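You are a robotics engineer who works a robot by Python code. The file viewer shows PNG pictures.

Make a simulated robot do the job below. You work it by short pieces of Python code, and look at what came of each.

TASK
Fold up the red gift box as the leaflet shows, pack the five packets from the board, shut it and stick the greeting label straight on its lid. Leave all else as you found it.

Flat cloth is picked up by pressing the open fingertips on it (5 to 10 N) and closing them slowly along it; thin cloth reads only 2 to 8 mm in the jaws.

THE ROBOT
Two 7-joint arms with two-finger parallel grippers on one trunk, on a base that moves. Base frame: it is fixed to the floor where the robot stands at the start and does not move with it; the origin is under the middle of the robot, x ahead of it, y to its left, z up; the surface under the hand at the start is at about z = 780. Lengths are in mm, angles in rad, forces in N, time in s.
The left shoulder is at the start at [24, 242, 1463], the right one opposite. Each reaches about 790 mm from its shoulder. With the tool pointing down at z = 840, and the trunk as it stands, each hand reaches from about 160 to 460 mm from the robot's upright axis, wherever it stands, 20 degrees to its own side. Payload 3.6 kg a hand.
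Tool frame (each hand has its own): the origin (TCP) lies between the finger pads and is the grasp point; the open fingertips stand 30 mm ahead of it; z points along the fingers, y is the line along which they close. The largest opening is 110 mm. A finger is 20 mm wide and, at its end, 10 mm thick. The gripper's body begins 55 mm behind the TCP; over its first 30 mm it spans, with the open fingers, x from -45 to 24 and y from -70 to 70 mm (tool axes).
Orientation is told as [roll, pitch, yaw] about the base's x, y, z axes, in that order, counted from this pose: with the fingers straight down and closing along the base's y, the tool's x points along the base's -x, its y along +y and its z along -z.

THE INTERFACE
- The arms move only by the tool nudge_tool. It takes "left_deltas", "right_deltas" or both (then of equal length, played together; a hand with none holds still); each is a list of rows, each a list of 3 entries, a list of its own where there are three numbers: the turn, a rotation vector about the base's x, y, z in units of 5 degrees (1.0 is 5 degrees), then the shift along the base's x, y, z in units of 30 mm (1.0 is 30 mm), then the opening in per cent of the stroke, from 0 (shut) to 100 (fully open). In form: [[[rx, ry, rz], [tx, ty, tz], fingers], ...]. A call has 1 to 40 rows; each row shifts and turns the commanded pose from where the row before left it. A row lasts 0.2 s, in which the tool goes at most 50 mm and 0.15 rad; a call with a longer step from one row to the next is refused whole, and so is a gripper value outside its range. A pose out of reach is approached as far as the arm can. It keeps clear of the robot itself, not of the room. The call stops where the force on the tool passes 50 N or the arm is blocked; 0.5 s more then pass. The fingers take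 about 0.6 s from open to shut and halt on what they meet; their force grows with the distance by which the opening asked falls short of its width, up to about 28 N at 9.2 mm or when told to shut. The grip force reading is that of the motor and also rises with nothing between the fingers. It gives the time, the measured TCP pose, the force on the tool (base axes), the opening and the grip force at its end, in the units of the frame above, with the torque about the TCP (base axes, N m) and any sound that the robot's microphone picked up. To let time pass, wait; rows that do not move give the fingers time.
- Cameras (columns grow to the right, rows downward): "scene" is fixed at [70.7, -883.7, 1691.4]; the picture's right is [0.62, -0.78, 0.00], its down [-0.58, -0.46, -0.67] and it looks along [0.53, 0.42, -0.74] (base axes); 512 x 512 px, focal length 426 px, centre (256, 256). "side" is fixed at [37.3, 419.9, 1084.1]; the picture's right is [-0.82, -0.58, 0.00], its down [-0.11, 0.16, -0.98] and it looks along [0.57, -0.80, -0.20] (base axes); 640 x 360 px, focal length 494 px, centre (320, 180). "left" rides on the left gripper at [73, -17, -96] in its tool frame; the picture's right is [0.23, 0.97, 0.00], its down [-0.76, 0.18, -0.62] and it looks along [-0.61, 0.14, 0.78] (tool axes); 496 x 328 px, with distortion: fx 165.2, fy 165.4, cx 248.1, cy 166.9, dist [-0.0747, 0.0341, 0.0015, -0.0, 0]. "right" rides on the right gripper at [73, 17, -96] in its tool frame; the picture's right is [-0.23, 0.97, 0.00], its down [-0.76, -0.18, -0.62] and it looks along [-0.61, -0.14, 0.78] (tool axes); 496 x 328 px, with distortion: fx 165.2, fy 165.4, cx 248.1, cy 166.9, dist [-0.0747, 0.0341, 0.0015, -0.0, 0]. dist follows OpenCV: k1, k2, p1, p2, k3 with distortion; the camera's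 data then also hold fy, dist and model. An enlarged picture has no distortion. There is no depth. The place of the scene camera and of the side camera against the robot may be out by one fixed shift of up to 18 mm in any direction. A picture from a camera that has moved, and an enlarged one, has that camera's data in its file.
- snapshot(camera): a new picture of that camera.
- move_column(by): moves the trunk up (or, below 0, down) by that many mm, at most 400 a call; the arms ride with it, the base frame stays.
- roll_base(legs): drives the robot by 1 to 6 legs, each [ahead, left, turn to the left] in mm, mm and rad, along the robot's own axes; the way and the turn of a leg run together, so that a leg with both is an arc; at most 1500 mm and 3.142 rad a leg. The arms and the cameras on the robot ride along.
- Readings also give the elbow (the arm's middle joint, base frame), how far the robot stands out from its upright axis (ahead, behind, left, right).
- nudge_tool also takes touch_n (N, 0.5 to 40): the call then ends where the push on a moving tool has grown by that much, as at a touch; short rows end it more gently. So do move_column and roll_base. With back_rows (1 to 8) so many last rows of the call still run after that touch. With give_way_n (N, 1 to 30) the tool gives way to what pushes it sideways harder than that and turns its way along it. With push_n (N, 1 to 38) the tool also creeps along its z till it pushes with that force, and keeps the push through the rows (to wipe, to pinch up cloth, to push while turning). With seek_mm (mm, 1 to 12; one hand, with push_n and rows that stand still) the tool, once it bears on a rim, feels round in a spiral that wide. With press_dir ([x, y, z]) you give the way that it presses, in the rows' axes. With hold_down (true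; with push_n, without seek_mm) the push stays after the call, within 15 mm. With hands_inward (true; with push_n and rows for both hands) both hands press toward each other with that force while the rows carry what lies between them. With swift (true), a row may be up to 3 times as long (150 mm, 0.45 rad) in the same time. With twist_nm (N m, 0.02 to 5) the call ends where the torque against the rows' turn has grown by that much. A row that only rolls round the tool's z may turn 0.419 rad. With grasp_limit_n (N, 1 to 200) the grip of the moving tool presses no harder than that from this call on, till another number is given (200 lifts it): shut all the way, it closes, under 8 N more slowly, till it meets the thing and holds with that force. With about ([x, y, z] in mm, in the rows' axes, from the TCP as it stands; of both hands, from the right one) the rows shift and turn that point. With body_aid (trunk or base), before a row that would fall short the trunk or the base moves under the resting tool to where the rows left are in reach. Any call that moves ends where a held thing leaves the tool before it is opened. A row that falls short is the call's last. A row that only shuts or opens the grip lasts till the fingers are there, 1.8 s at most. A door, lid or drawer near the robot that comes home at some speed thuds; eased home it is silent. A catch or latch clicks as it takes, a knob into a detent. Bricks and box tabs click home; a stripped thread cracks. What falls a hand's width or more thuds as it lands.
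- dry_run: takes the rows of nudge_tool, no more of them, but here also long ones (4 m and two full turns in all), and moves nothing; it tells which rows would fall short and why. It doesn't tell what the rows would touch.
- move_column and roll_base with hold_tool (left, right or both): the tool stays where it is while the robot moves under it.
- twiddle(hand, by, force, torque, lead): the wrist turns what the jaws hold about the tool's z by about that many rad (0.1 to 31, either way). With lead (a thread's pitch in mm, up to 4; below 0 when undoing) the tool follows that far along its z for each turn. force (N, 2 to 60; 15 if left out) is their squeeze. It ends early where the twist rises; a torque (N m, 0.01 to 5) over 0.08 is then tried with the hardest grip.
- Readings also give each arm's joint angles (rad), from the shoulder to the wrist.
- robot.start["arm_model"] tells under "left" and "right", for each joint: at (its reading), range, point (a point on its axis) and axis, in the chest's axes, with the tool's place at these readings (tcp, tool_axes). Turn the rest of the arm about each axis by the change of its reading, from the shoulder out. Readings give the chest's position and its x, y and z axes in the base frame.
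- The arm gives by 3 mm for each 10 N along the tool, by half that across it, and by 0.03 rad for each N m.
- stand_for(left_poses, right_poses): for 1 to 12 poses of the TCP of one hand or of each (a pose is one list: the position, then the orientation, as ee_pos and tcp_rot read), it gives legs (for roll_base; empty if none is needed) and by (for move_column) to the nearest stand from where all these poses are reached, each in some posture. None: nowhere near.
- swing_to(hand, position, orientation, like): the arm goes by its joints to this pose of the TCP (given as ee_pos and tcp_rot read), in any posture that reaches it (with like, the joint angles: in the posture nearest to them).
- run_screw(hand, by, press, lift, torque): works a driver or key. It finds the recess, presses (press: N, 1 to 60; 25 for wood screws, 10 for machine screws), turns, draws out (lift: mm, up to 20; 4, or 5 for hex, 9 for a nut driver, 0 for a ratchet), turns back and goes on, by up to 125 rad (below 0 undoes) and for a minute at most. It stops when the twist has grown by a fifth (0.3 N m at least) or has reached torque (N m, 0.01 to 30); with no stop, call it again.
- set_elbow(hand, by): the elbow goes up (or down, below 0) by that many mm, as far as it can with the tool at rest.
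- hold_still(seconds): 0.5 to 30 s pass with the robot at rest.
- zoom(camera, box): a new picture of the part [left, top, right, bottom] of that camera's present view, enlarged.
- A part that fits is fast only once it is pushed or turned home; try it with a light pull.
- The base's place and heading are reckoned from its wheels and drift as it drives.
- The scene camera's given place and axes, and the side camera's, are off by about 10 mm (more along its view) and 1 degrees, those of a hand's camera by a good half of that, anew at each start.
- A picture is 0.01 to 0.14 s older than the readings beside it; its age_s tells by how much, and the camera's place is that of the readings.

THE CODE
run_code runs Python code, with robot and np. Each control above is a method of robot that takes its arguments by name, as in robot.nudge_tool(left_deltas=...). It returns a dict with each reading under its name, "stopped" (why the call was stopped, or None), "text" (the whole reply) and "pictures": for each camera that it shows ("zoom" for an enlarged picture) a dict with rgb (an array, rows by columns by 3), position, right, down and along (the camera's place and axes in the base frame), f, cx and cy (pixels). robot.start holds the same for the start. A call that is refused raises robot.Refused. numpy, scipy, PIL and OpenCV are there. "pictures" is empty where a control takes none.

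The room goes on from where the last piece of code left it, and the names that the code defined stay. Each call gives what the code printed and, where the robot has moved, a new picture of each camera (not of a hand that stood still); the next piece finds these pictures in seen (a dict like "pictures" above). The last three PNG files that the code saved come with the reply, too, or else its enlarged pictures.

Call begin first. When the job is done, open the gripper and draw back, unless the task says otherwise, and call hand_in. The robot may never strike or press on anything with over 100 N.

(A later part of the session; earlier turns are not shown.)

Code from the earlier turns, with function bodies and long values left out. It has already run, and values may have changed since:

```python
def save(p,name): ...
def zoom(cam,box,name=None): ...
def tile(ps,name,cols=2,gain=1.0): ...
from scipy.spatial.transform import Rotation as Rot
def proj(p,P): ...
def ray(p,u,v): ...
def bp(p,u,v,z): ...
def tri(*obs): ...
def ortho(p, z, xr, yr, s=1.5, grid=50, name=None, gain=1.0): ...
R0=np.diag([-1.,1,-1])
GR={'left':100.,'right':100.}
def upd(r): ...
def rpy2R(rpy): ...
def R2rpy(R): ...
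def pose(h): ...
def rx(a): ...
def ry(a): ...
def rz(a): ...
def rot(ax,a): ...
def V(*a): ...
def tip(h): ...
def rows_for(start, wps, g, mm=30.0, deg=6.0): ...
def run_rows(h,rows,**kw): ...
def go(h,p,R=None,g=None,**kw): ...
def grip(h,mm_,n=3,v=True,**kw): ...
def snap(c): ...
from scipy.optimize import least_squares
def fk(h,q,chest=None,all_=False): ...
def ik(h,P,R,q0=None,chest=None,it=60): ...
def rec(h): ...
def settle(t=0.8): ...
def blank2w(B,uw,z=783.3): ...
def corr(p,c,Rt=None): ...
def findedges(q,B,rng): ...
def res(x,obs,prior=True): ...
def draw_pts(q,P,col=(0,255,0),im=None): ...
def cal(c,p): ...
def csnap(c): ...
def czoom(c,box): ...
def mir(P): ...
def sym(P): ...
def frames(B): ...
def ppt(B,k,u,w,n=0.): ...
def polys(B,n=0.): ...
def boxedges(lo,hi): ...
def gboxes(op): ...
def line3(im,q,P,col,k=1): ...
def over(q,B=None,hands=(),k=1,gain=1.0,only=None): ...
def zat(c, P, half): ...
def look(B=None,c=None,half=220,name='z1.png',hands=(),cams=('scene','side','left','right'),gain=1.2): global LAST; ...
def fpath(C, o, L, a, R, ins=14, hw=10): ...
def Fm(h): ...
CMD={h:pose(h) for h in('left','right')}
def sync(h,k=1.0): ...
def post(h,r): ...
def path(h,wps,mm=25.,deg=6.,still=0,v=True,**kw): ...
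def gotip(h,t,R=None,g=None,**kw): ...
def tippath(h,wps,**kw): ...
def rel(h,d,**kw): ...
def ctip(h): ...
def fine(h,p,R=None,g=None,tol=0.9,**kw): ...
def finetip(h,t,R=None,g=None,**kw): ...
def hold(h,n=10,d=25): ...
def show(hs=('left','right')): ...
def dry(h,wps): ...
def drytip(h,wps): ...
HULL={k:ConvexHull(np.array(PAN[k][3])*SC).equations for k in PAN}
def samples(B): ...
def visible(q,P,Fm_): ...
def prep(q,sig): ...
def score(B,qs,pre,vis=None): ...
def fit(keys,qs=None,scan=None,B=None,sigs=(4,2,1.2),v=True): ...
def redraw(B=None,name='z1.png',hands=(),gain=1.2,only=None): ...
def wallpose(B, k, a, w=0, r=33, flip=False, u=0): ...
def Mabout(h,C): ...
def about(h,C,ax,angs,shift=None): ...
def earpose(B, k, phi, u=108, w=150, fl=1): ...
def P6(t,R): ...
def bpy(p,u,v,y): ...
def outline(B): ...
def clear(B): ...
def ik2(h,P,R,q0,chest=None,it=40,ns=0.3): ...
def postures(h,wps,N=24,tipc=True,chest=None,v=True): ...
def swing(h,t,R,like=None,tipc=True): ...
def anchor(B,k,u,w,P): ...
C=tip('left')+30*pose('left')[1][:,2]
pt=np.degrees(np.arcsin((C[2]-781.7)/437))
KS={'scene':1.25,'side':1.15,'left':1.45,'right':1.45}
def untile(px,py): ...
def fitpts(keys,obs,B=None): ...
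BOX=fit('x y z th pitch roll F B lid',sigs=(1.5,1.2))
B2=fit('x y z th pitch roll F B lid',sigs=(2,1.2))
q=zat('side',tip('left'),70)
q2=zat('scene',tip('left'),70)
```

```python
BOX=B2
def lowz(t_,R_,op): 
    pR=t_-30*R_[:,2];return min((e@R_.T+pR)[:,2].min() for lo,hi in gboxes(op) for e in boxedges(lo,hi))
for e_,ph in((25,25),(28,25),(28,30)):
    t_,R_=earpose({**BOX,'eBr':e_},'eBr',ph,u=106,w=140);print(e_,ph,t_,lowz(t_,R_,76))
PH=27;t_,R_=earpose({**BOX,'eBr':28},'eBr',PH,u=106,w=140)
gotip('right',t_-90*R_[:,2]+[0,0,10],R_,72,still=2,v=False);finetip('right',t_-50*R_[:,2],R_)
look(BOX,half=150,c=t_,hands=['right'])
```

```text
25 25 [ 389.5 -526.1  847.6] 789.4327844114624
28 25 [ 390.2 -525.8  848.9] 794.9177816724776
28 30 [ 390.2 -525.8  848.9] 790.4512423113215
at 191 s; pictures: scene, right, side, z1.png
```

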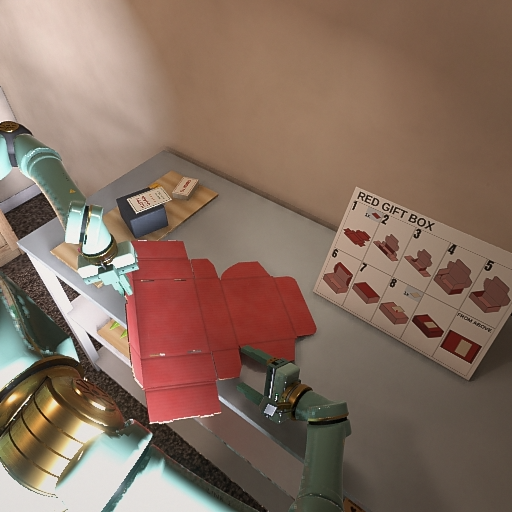

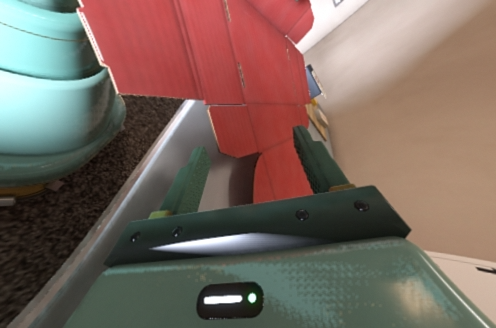

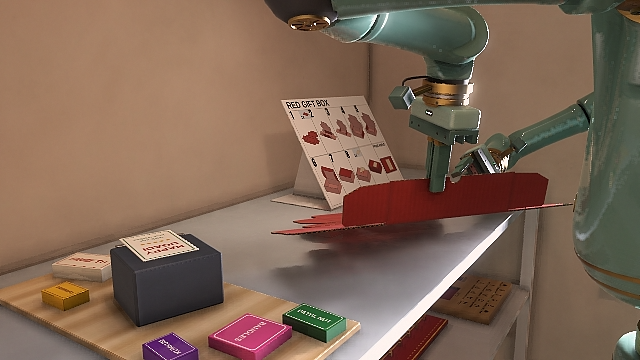

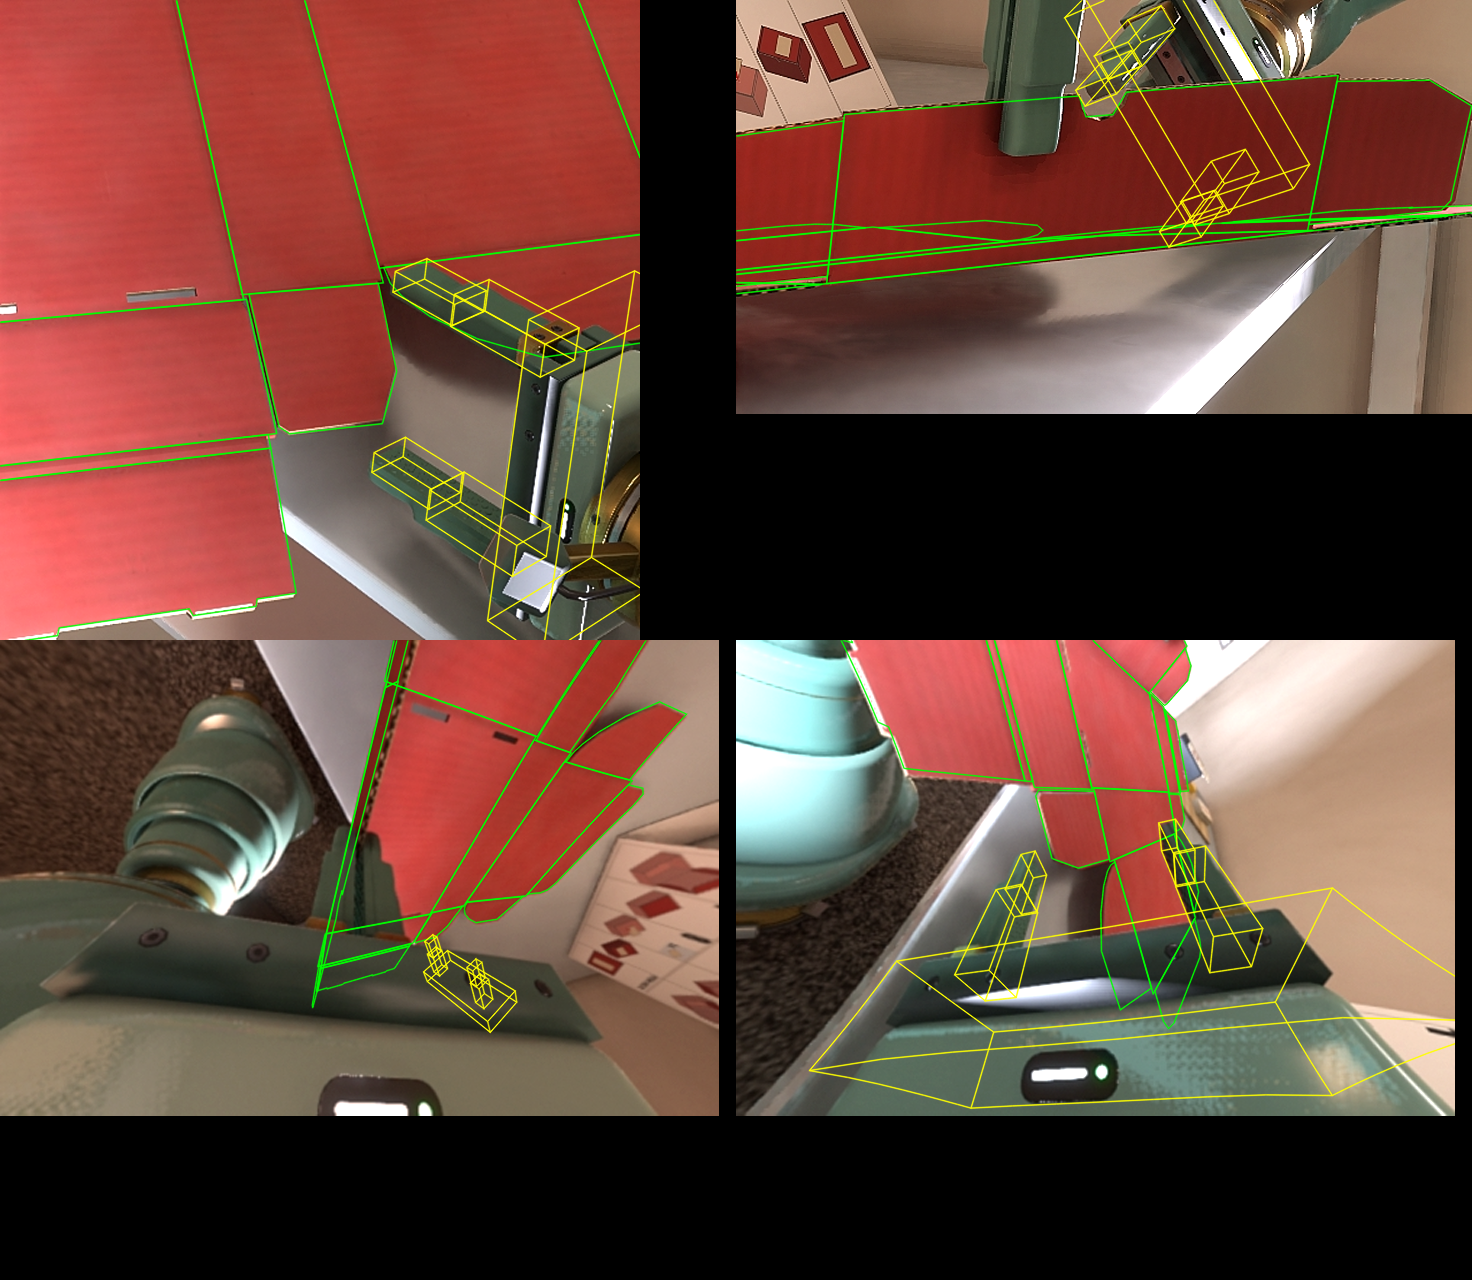

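```python
dn=-5*R_[:,1]*np.sign(R_[2,1])
gotip('right',t_-50*R_[:,2]+dn,R_,v=False);gotip('right',t_+dn,R_,mm=8,still=2,touch_n=4)
gotip('right',t_,R_,60,still=2,v=False)
for g in (50,35,22,12,5): grip('right',g,n=2,v=False)
grip('right',0,n=4);show('left')
BOX['eBr']=28;look(BOX,half=220,c=V(400,-430,850),hands=['right'])
```

```text
R tip [ 388.2 -527.3  844.8] rpy [72.  27.  -9.7] F [-0.4  0.4  0.2] M [0.01, 0.0, 0.0] op 79.0 g 0.0 
R tip [ 389.2 -525.3  848.7] rpy [71.4 26.9 -9.1] F [-1.1  1.8 -0.1] M [0.02, -0.15, 0.12] op 2.2 g 28.1 
L tip [ 339.4 -278.5  929.5] rpy [   8.3   -0.1 -125.2] F [ 0.7 -1.1 -1.1] M [-0.04, -0.02, 0.04] op 2.8 g 27.9
at 200 s; pictures: scene, right, side, z1.png
```

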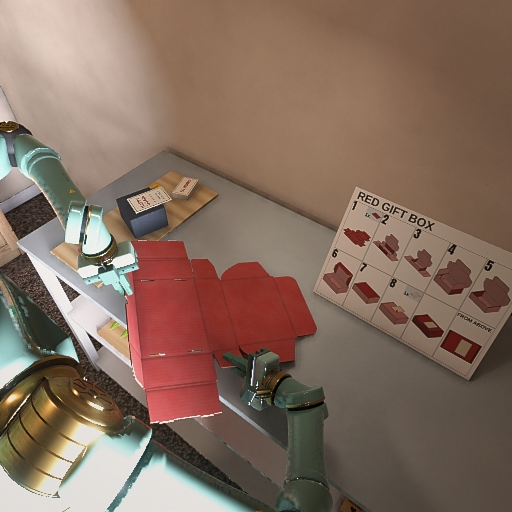

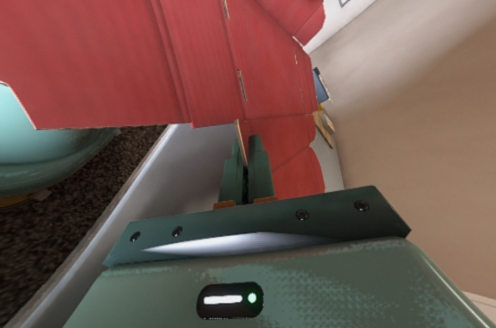

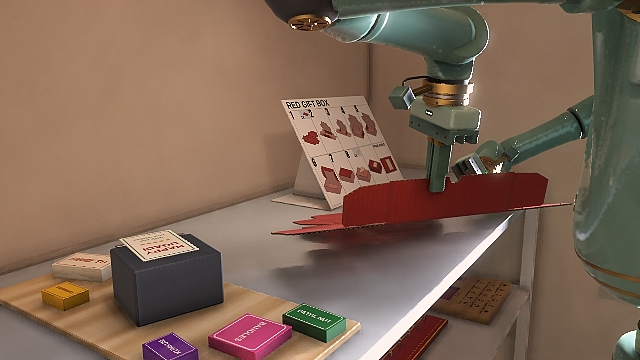

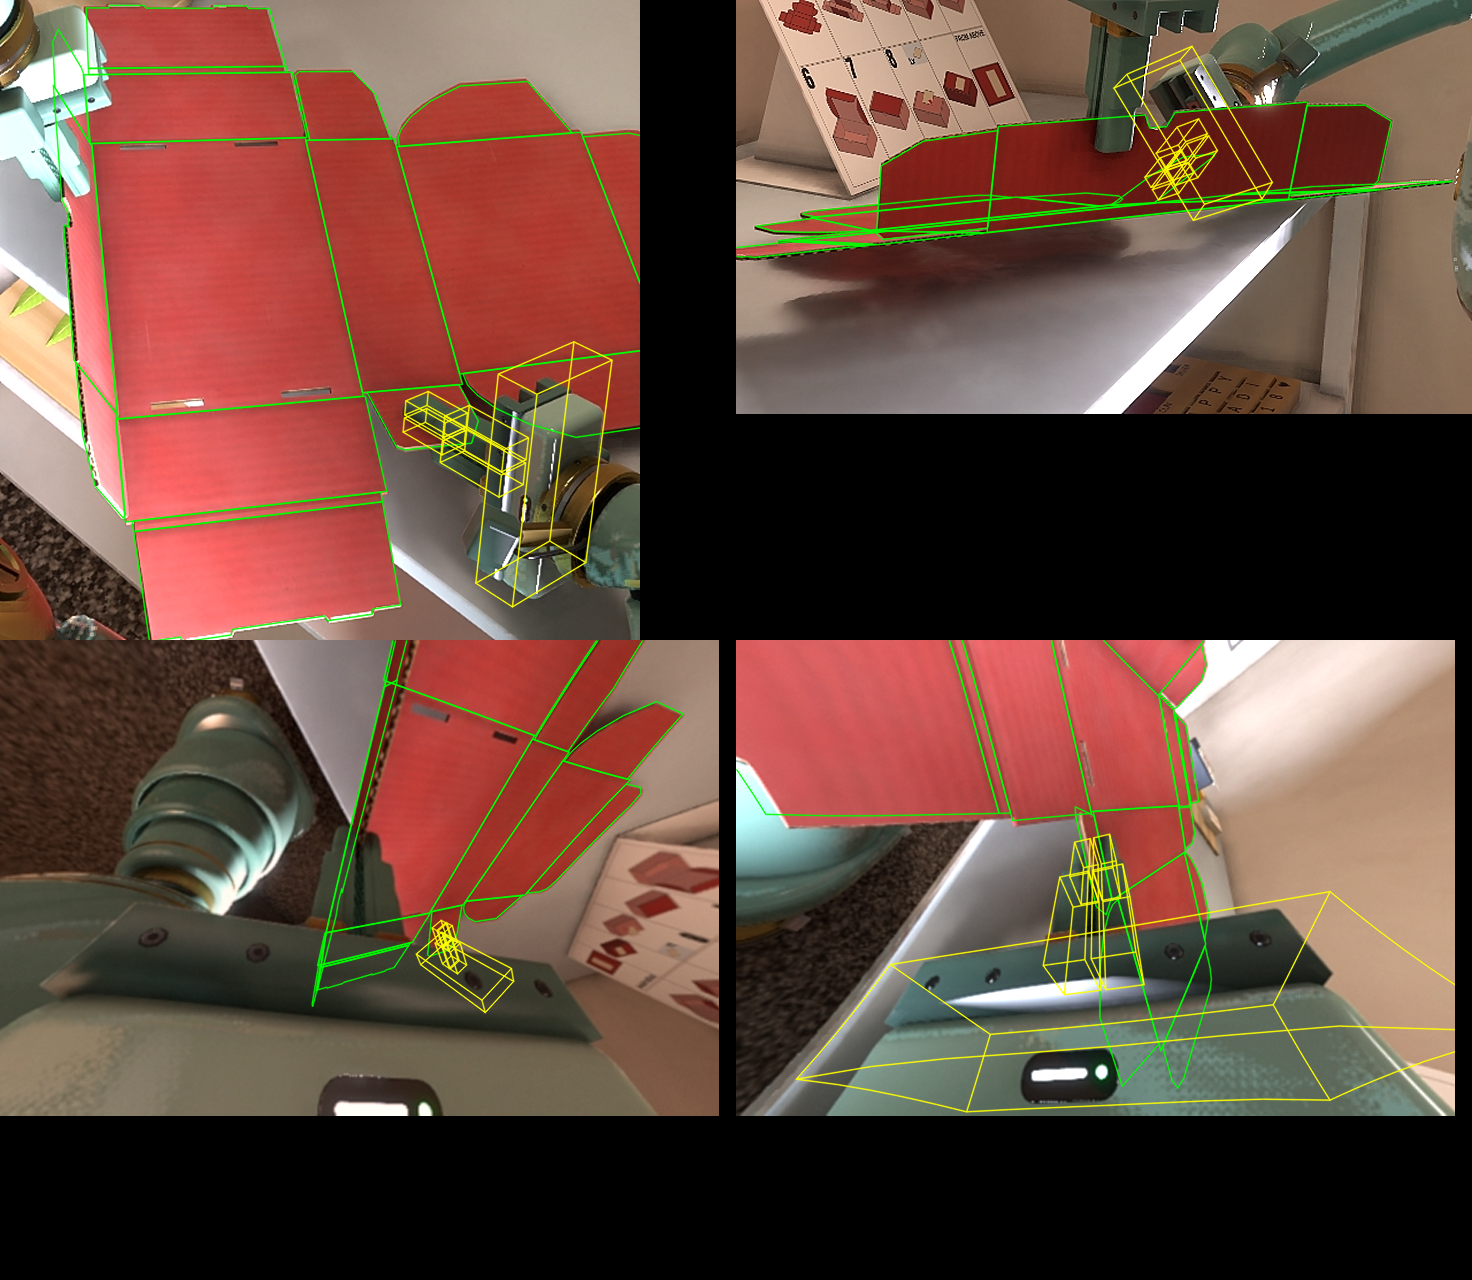

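```python
def attach(h,B,k):
    R,t=frames(B)[k];p,Rt=CMD[h];return (k,R.T@(p-t),R.T@Rt)
def held(att,B):
    R,t=frames(B)[att[0]];return R@att[1]+t,R@att[2]
def lerpB(A,B,n): return [{k:A.get(k,0)+(B.get(k,0)-A.get(k,0))*(i+1)/n for k in B} for i in range(n)]
def rows_exact(start,wps,g):
    p0,Ra=start;rows=[]
    for w in wps:
        rows.append([list(map(float,np.degrees(Rot.from_matrix(w[1]@Ra.T).as_rotvec())/5)),list(map(float,(w[0]-p0)/30)),float(w[2] if len(w)>2 else g)]);p0,Ra=w[0],w[1]
    return rows
def both(WL,WR,still=3,dryrun=False,v=True,**kw):
    rl=rows_exact(CMD['left'],WL,GR['left']);rr=rows_exact(CMD['right'],WR,GR['right'])
    if dryrun: return robot.dry_run(left_deltas=rl[:40],right_deltas=rr[:40])['text']
    GR['left']=rl[-1][2];GR['right']=rr[-1][2]
    rl+=[[[0,0,0],[0,0,0],GR['left']]]*still;rr+=[[[0,0,0],[0,0,0],GR['right']]]*still
    for i in range(0,len(rl),40):
        r=upd(robot.nudge_tool(left_deltas=rl[i:i+40],right_deltas=rr[i:i+40],**kw))
        if r['stopped']: break
    CMD['left']=WL[-1][:2];CMD['right']=WR[-1][:2];post('left',r);post('right',r)
    if v: show()
    return r
def gparts(h,op):
    o=op/2;sy=17 if h=='right' else -17
    return {'f1':((-10,o,-5),(10,o+10,30)),'f2':((-10,-o-10,-5),(10,-o,30)),'g1':((-11,o,-55),(11,o+15,-5)),'g2':((-11,-o-15,-55),(11,-o,-5)),
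     'body':((-24,-max(62,o+15),-110),(24,max(62,o+15),-55)),'conn':((-47,-22,-110),(-24,22,-65)),'wrist':((-42,-42,-215),(42,42,-110)),'cam':((55,sy-20,-128),(102,sy+20,-82))}
def gcloud(h,p,R,op,step=7):
    out={}
    for k,(lo,hi) in gparts(h,op).items():
        ax=[np.linspace(a,b,max(2,int((b-a)/step)+1)) for a,b in zip(lo,hi)];G=np.stack(np.meshgrid(*ax,indexing='ij'),-1)
        m=np.ones(G.shape[:3],bool);m[1:-1,1:-1,1:-1]=False;G=G[m]
        if k=='wrist': G[:,:2]*=(42/np.maximum(42,np.linalg.norm(G[:,:2],axis=1)))[:,None]
        out[k]=G@R.T+p
    return out
def gaps(h,p,R,op,B,skip=(),lim=15):
    Fm_=frames(B);res=[]
    for n,G in gcloud(h,p,R,op).items():
        dt=np.hypot(np.maximum(0,G[:,2]-780),np.maximum(0,320-0.018*G[:,1]-G[:,0])).min()
        if dt<lim: res.append((round(dt),n,'table'))
        for k,(Rk,t) in Fm_.items():
            if k in skip and n[0] in'fg': continue
            L=(G-t)@Rk;e=np.maximum(0,(L[:,:2]@HULL[k][:,:2].T+HULL[k][:,2]).max(1));d=np.hypot(e,L[:,2]).min()-1.6
            if d<lim: res.append((round(d),n,k))
    return sorted(res)[:6]
AL=attach('left',BOX,'F');AR=attach('right',BOX,'eBr')
KF=[dict(BOX)]
for d in [dict(B=20,pitch=10,z=845,F=68,lid=0,roll=0),dict(B=45,pitch=4,z=808,F=72,eBr=20),dict(B=62,pitch=0,z=783,F=76,eBr=14),dict(B=80,eBr=8,F=78),dict(B=100,eBr=5),dict(B=124)]:
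    KF.append({**KF[-1],**d})
for Bq in KF: print(Bq['B'],gaps('right',*held(AR,Bq),3,Bq,['eBr']),gaps('left',*held(AL,Bq),3,Bq,['F']))
Bs=sum([lerpB(a_,b_,5) for a_,b_ in zip(KF[:-1],KF[1:])],[])
print(both([held(AL,b_) for b_ in Bs],[held(AR,b_) for b_ in Bs],dryrun=True))
```

```text
-0.9121696313619132 [] []
20 [] []
45 [] []
62 [] []
80 [] []
100 [(10, 'cam', 'Ir')] []
124 [(-1, 'body', 'Ir'), (1, 'cam', 'Ir'), (7, 'f1', 'Sr'), (11, 'f1', 'table'), (14, 'f2', 'Sr'), (15, 'g1', 'Sr')] [(-2, 'wrist', 'T'), (-1, 'body', 'T'), (0, 'body', 'lid')]
every row is in reach
at 200 s; pictures: scene, side
```

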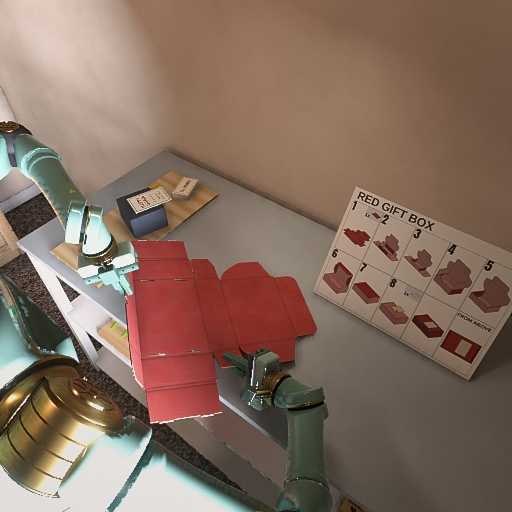

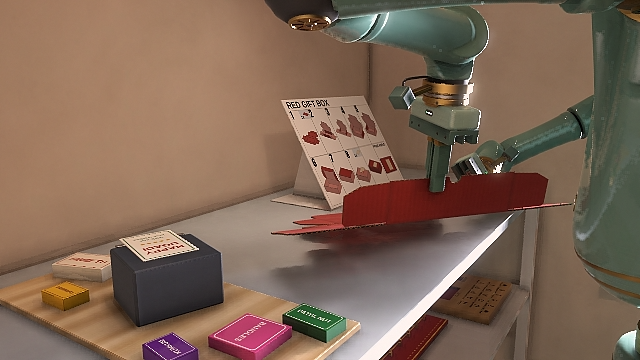

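```python
for i in (0,1):
    Bs=lerpB(KF[i],KF[i+1],10);both([held(AL,b_) for b_ in Bs],[held(AR,b_) for b_ in Bs],still=4)
    BOX=dict(KF[i+1])
    if max(np.linalg.norm(Fm('left')),np.linalg.norm(Fm('right')))>10: break
look(BOX,half=260,c=V(420,-400,850),hands=['right'])
```

```text
L tip [ 336.4 -276.3  906.5] rpy [  10.4    0.3 -125.2] F [ 0.2 -0.4 -2.2] M [0.11, -0.1, -0.01] op 2.8 g 28.4 
R tip [ 385.9 -522.1  849.8] rpy [ 60.8   3.8 -12.2] F [-0.2  0.5  1.3] M [0.29, 0.19, 0.06] op 2.3 g 28.1 
L tip [ 334.2 -275.1  859.1] rpy [  12.5    0.3 -125.2] F [ 0.4 -1.8 -2.1] M [0.03, -0.07, 0.05] op 2.8 g 28.4 
R tip [ 377.9 -516.4  827.5] rpy [ 53.6 -27.4  -7.8] F [0.  1.  1.5] M [0.35, 0.18, -0.03] op 2.3 g 28.1
at 206 s; pictures: scene, right, left, side, z1.png
```

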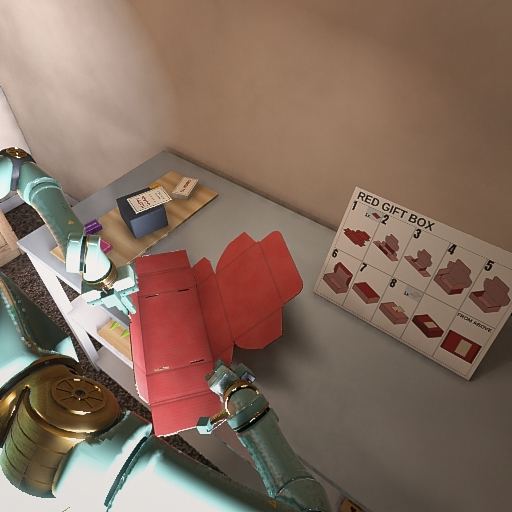

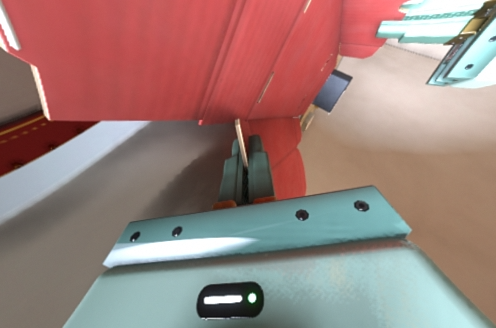

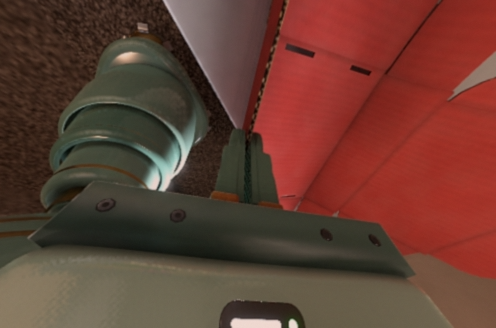

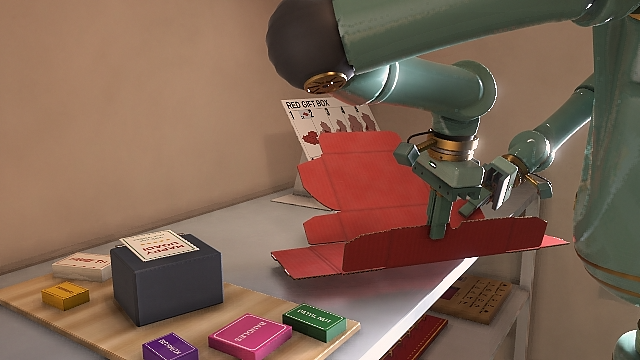

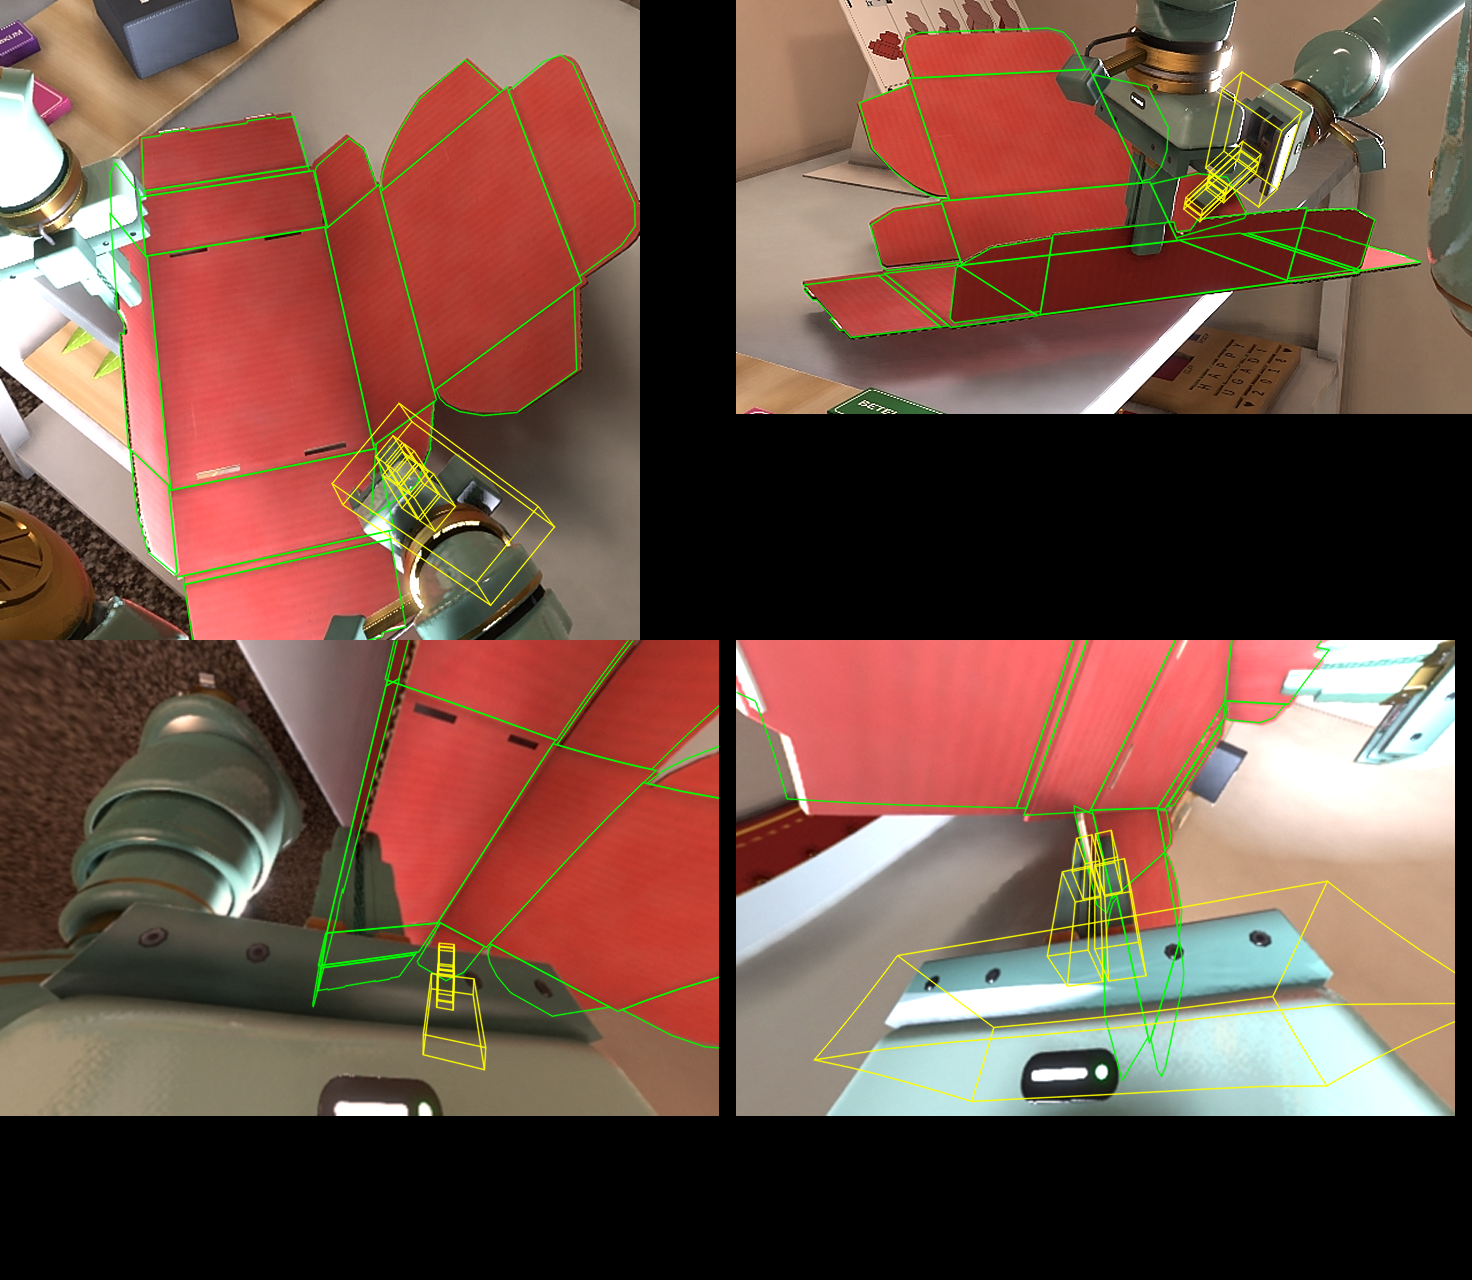

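```python
for i in (2,3,4):
    Bs=lerpB(KF[i],KF[i+1],10);both([held(AL,b_) for b_ in Bs],[held(AR,b_) for b_ in Bs],still=4)
    BOX=dict(KF[i+1])
    if max(np.linalg.norm(Fm('left')),np.linalg.norm(Fm('right')))>10: break
look(BOX,half=260,c=V(420,-400,880),hands=['right'])
```

```text
L tip [ 333.9 -274.7  830.1] rpy [  12.5   -0.1 -125.1] F [ 0.1 -1.3 -1.7] M [-0.13, 0.09, 0.09] op 2.8 g 27.8 
R tip [ 372.  -515.5  811.2] rpy [ 42.7 -47.2   3.8] F [-0.2  1.1  0.4] M [0.42, 0.07, -0.1] op 2.3 g 27.9 
L tip [ 335.8 -275.9  830. ] rpy [  10.8   -0.2 -125.4] F [-1.   0.1 -1.1] M [-0.27, 0.19, 0.01] op 2.8 g 28.1 
R tip [ 366.4 -512.8  811.6] rpy [ 21.4 -60.4  26.6] F [ 1.  -1.1  0.9] M [0.5, -0.07, -0.12] op 2.3 g 28.0 
L tip [ 334.1 -275.2  830.5] rpy [  10.4    0.5 -124.8] F [-0.6  0.5 -1.5] M [-0.17, 0.12, -0.02] op 2.8 g 27.4 
R tip [ 358.8 -508.6  810.2] rpy [-22.1 -62.6  68. ] F [ 0.6 -0.2  0.3] M [0.35, -0.07, 0.0] op 2.2 g 27.5
at 216 s; pictures: scene, right, left, side, z1.png
```

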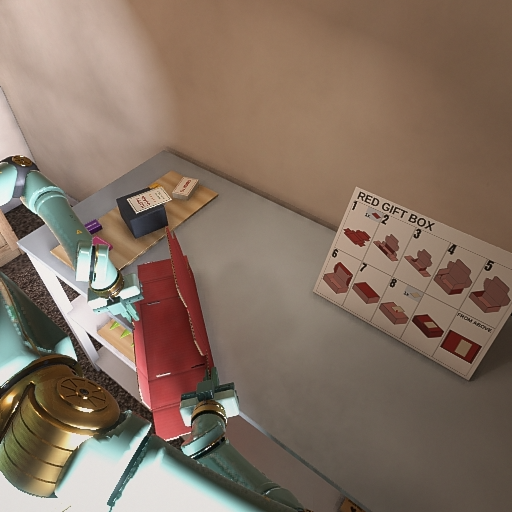

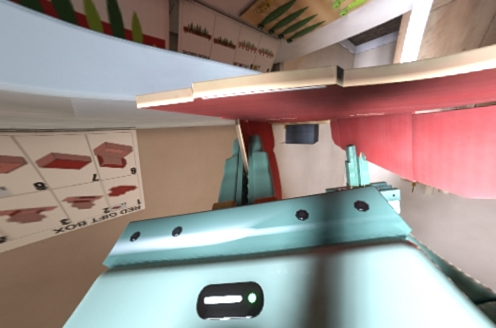

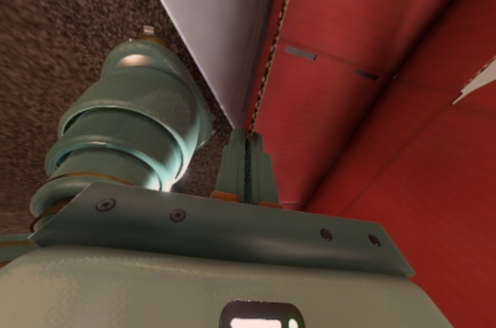

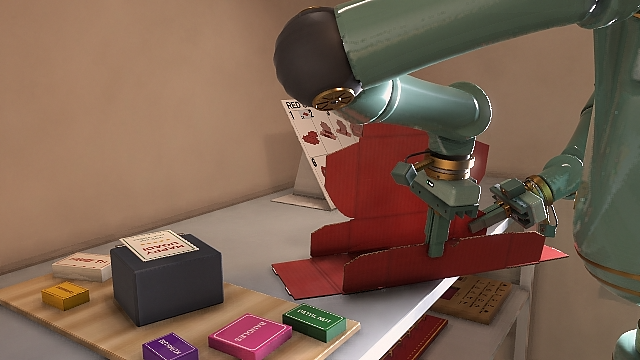

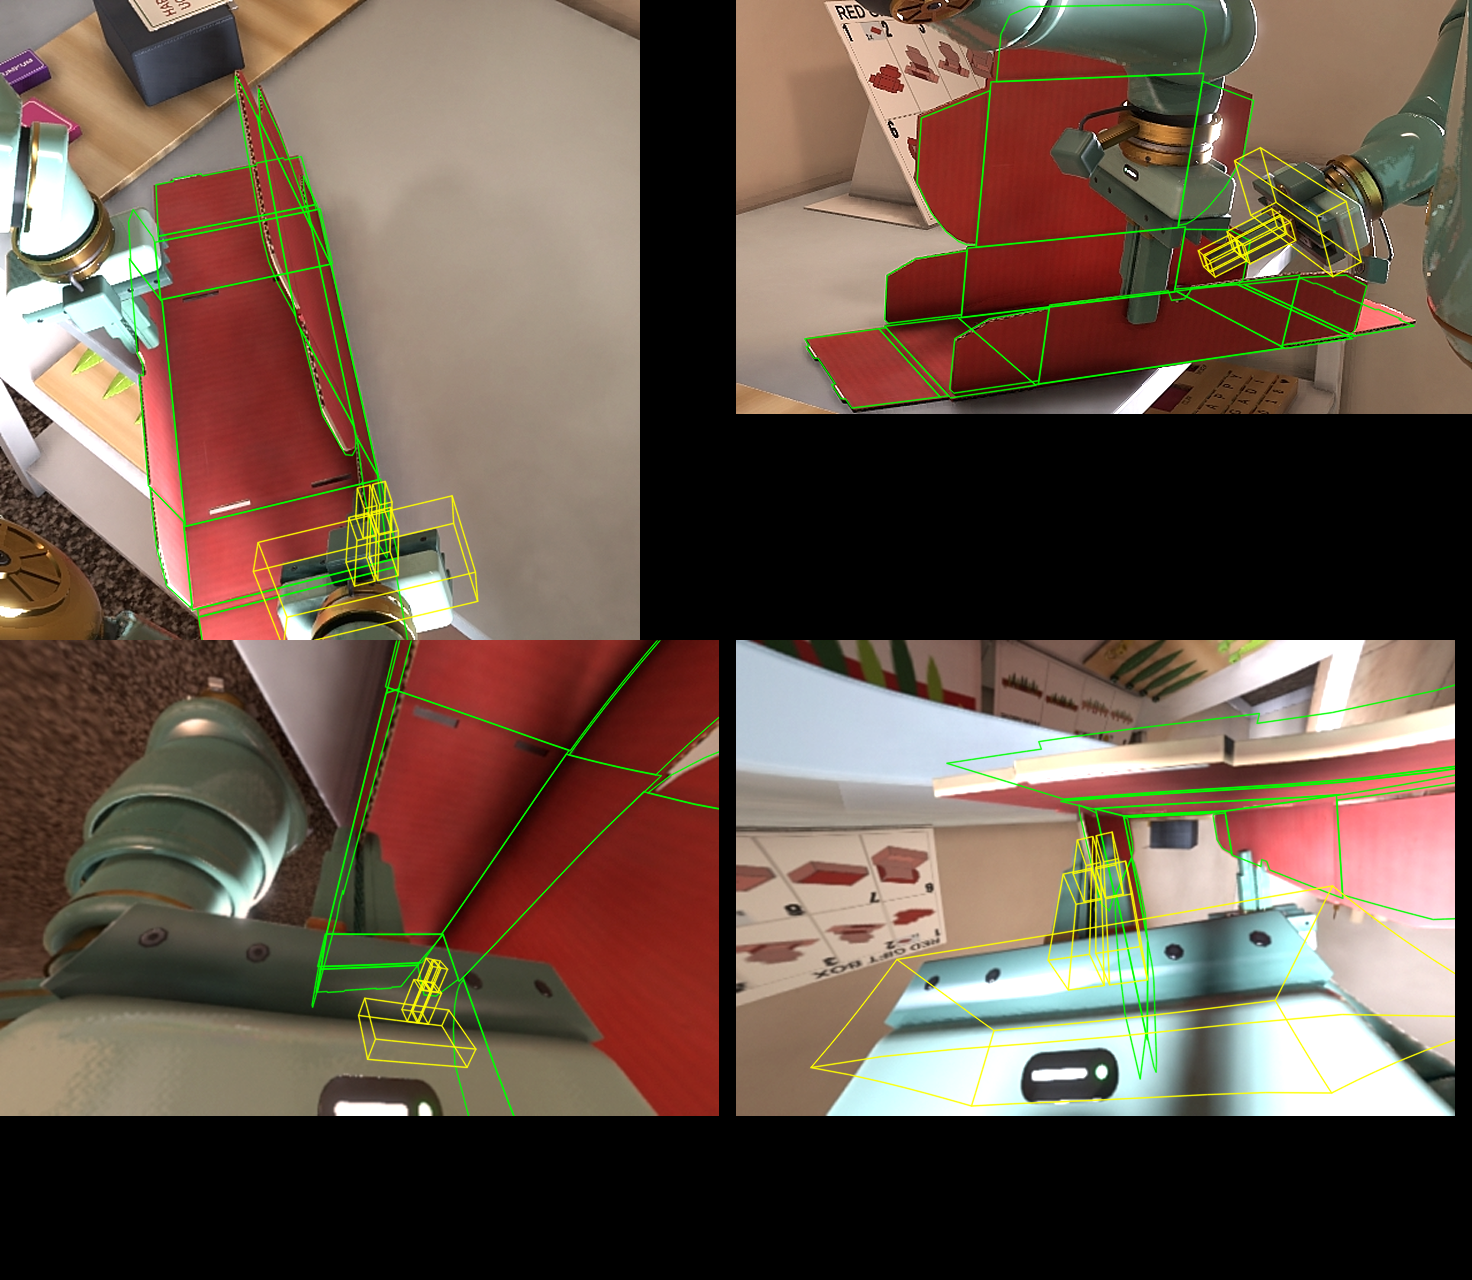

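```python
grip('left',30,n=3,v=False)
rel('left',-45*CMD['left'][1][:,2],v=False)
gotip('left',V(330,-110,900),rz(-100)@R0,still=2)
for a_ in (112,123):
    Bn={**BOX,'B':a_,'eBr':3}
    path('right',[held(AR,b_) for b_ in lerpB(BOX,Bn,6)],still=5);BOX=Bn
    if np.linalg.norm(Fm('right'))>10: break
look(BOX,half=260,c=V(400,-400,880));B2=fit('x y th F B lid');redraw(B2)
```

```text
L tip [ 328.2 -110.6  899.8] rpy [   0.1   -0.1 -100.1] F [ 0.1 -0.1  0.7] M [-0.02, -0.02, -0.04] op 30.4 g 0.1 
R tip [ 356.5 -503.8  809.9] rpy [-42.9 -56.6  88.2] F [ 0.  -0.4  1.1] M [0.32, -0.05, 0.12] op 2.2 g 27.2 
R tip [ 350.5 -502.8  805.4] rpy [-57.  -49.6  99.9] F [-1.4 -0.6  0.8] M [0.32, -0.05, 0.14] op 2.2 g 28.3 
{'x': 383.2, 'y': -353.1, 'th': -37.2, 'F': 75.3, 'B': 120.9, 'lid': 1.2} 854
at 224 s; pictures: scene, right, left, side, z1.png
```

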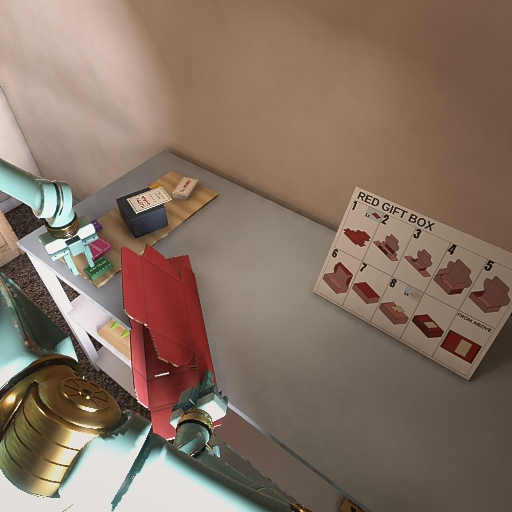

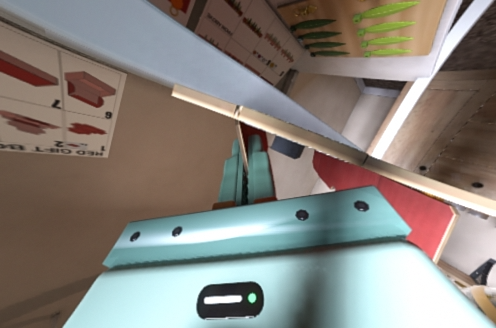

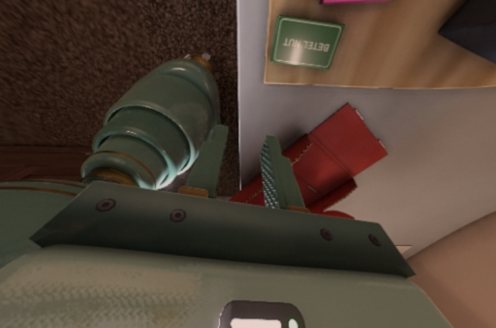

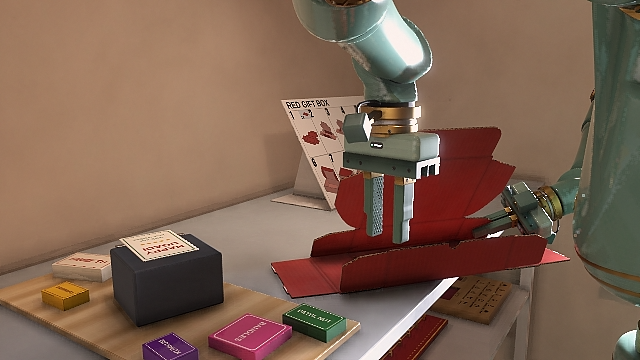

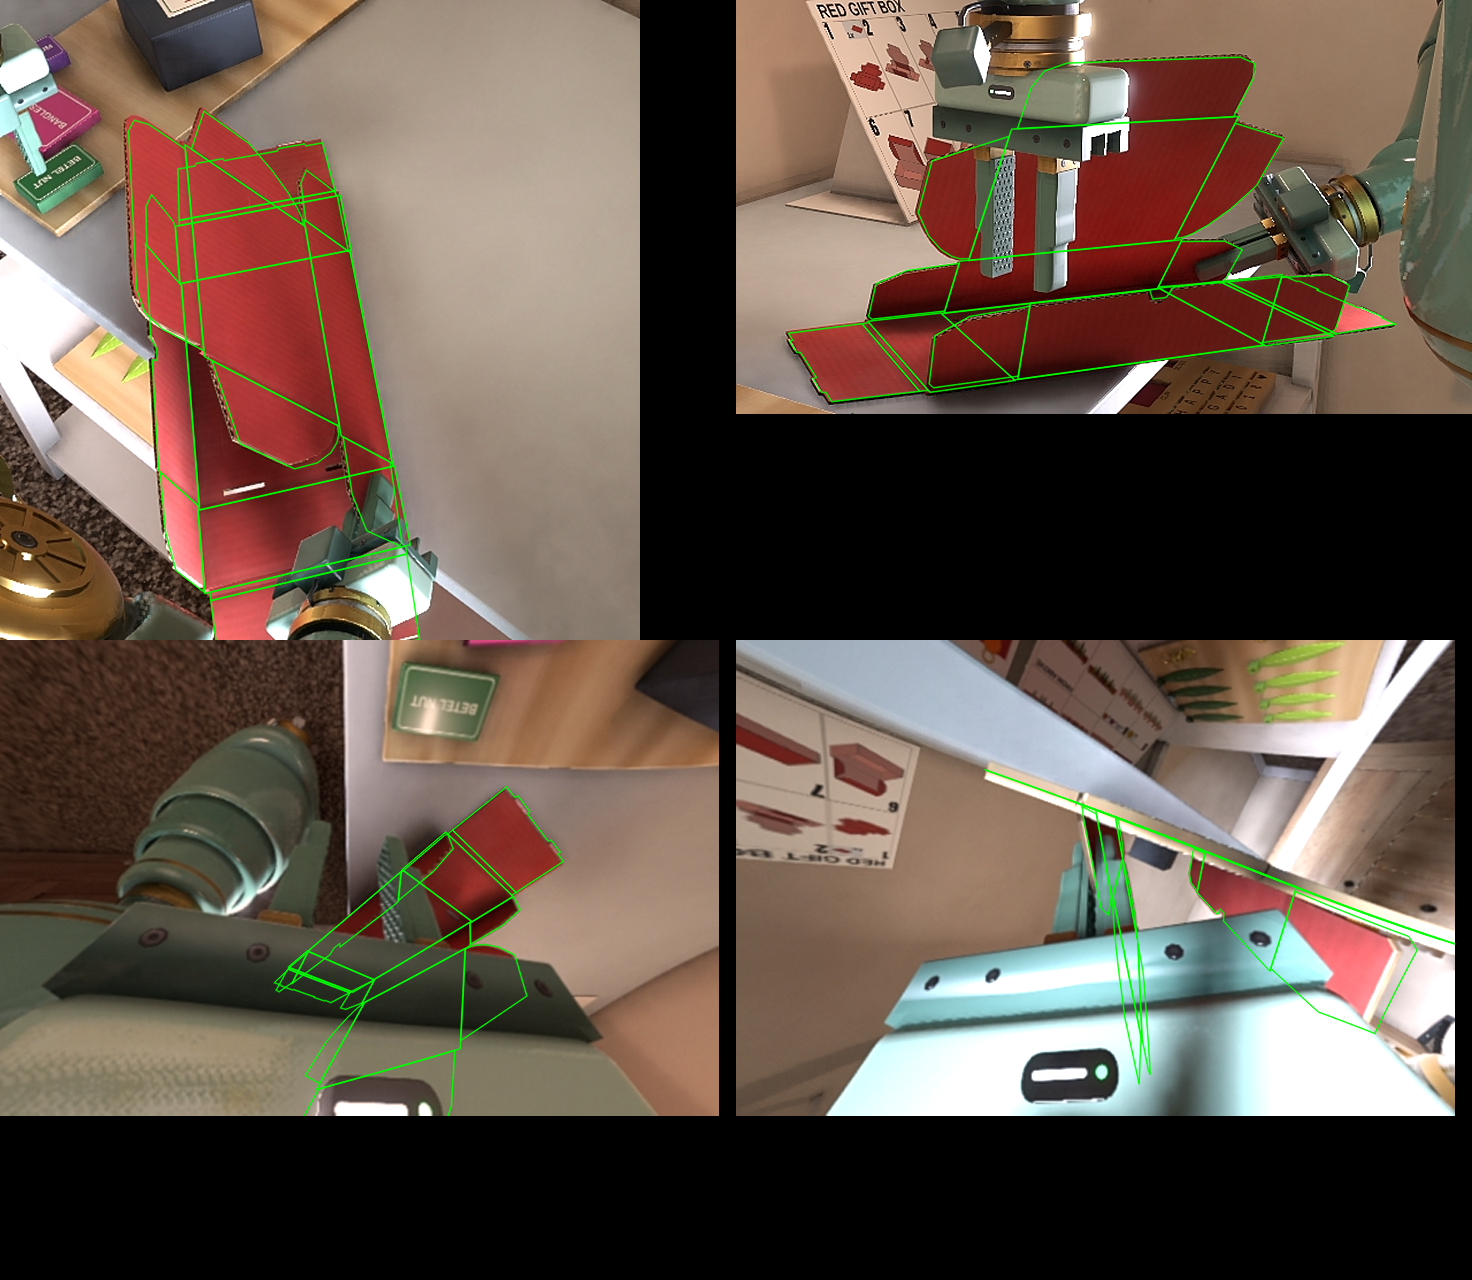

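```python
Bn={**BOX,'B':93,'eBr':3}
path('right',[held(AR,b_) for b_ in lerpB(BOX,Bn,10)],still=3);BOX={**B2,'B':90}
for g in(8,20,36): grip('right',g,n=2,v=False)
settle(1.5);show('right')
look(BOX,half=260,c=V(400,-400,880));BOX=fit('x y th F B lid',scan={'B':(60,110)});redraw(BOX)
```

```text
R tip [ 361.6 -510.4  810.2] rpy [ -7.2 -62.7  57. ] F [-0.2 -0.1  0.6] M [0.18, -0.08, 0.0] op 2.2 g 27.8 
R tip [ 361.7 -511.   810.8] rpy [ -7.  -62.6  57. ] F [ 0.3  0.  -0.2] M [0.0, 0.0, 0.0] op 36.4 g 0.0 
{'x': 383.5, 'y': -355.5, 'th': -36.5, 'F': 76.0, 'B': 86.9, 'lid': -0.1} 1235
at 231 s; pictures: scene, right, side, z1.png
```

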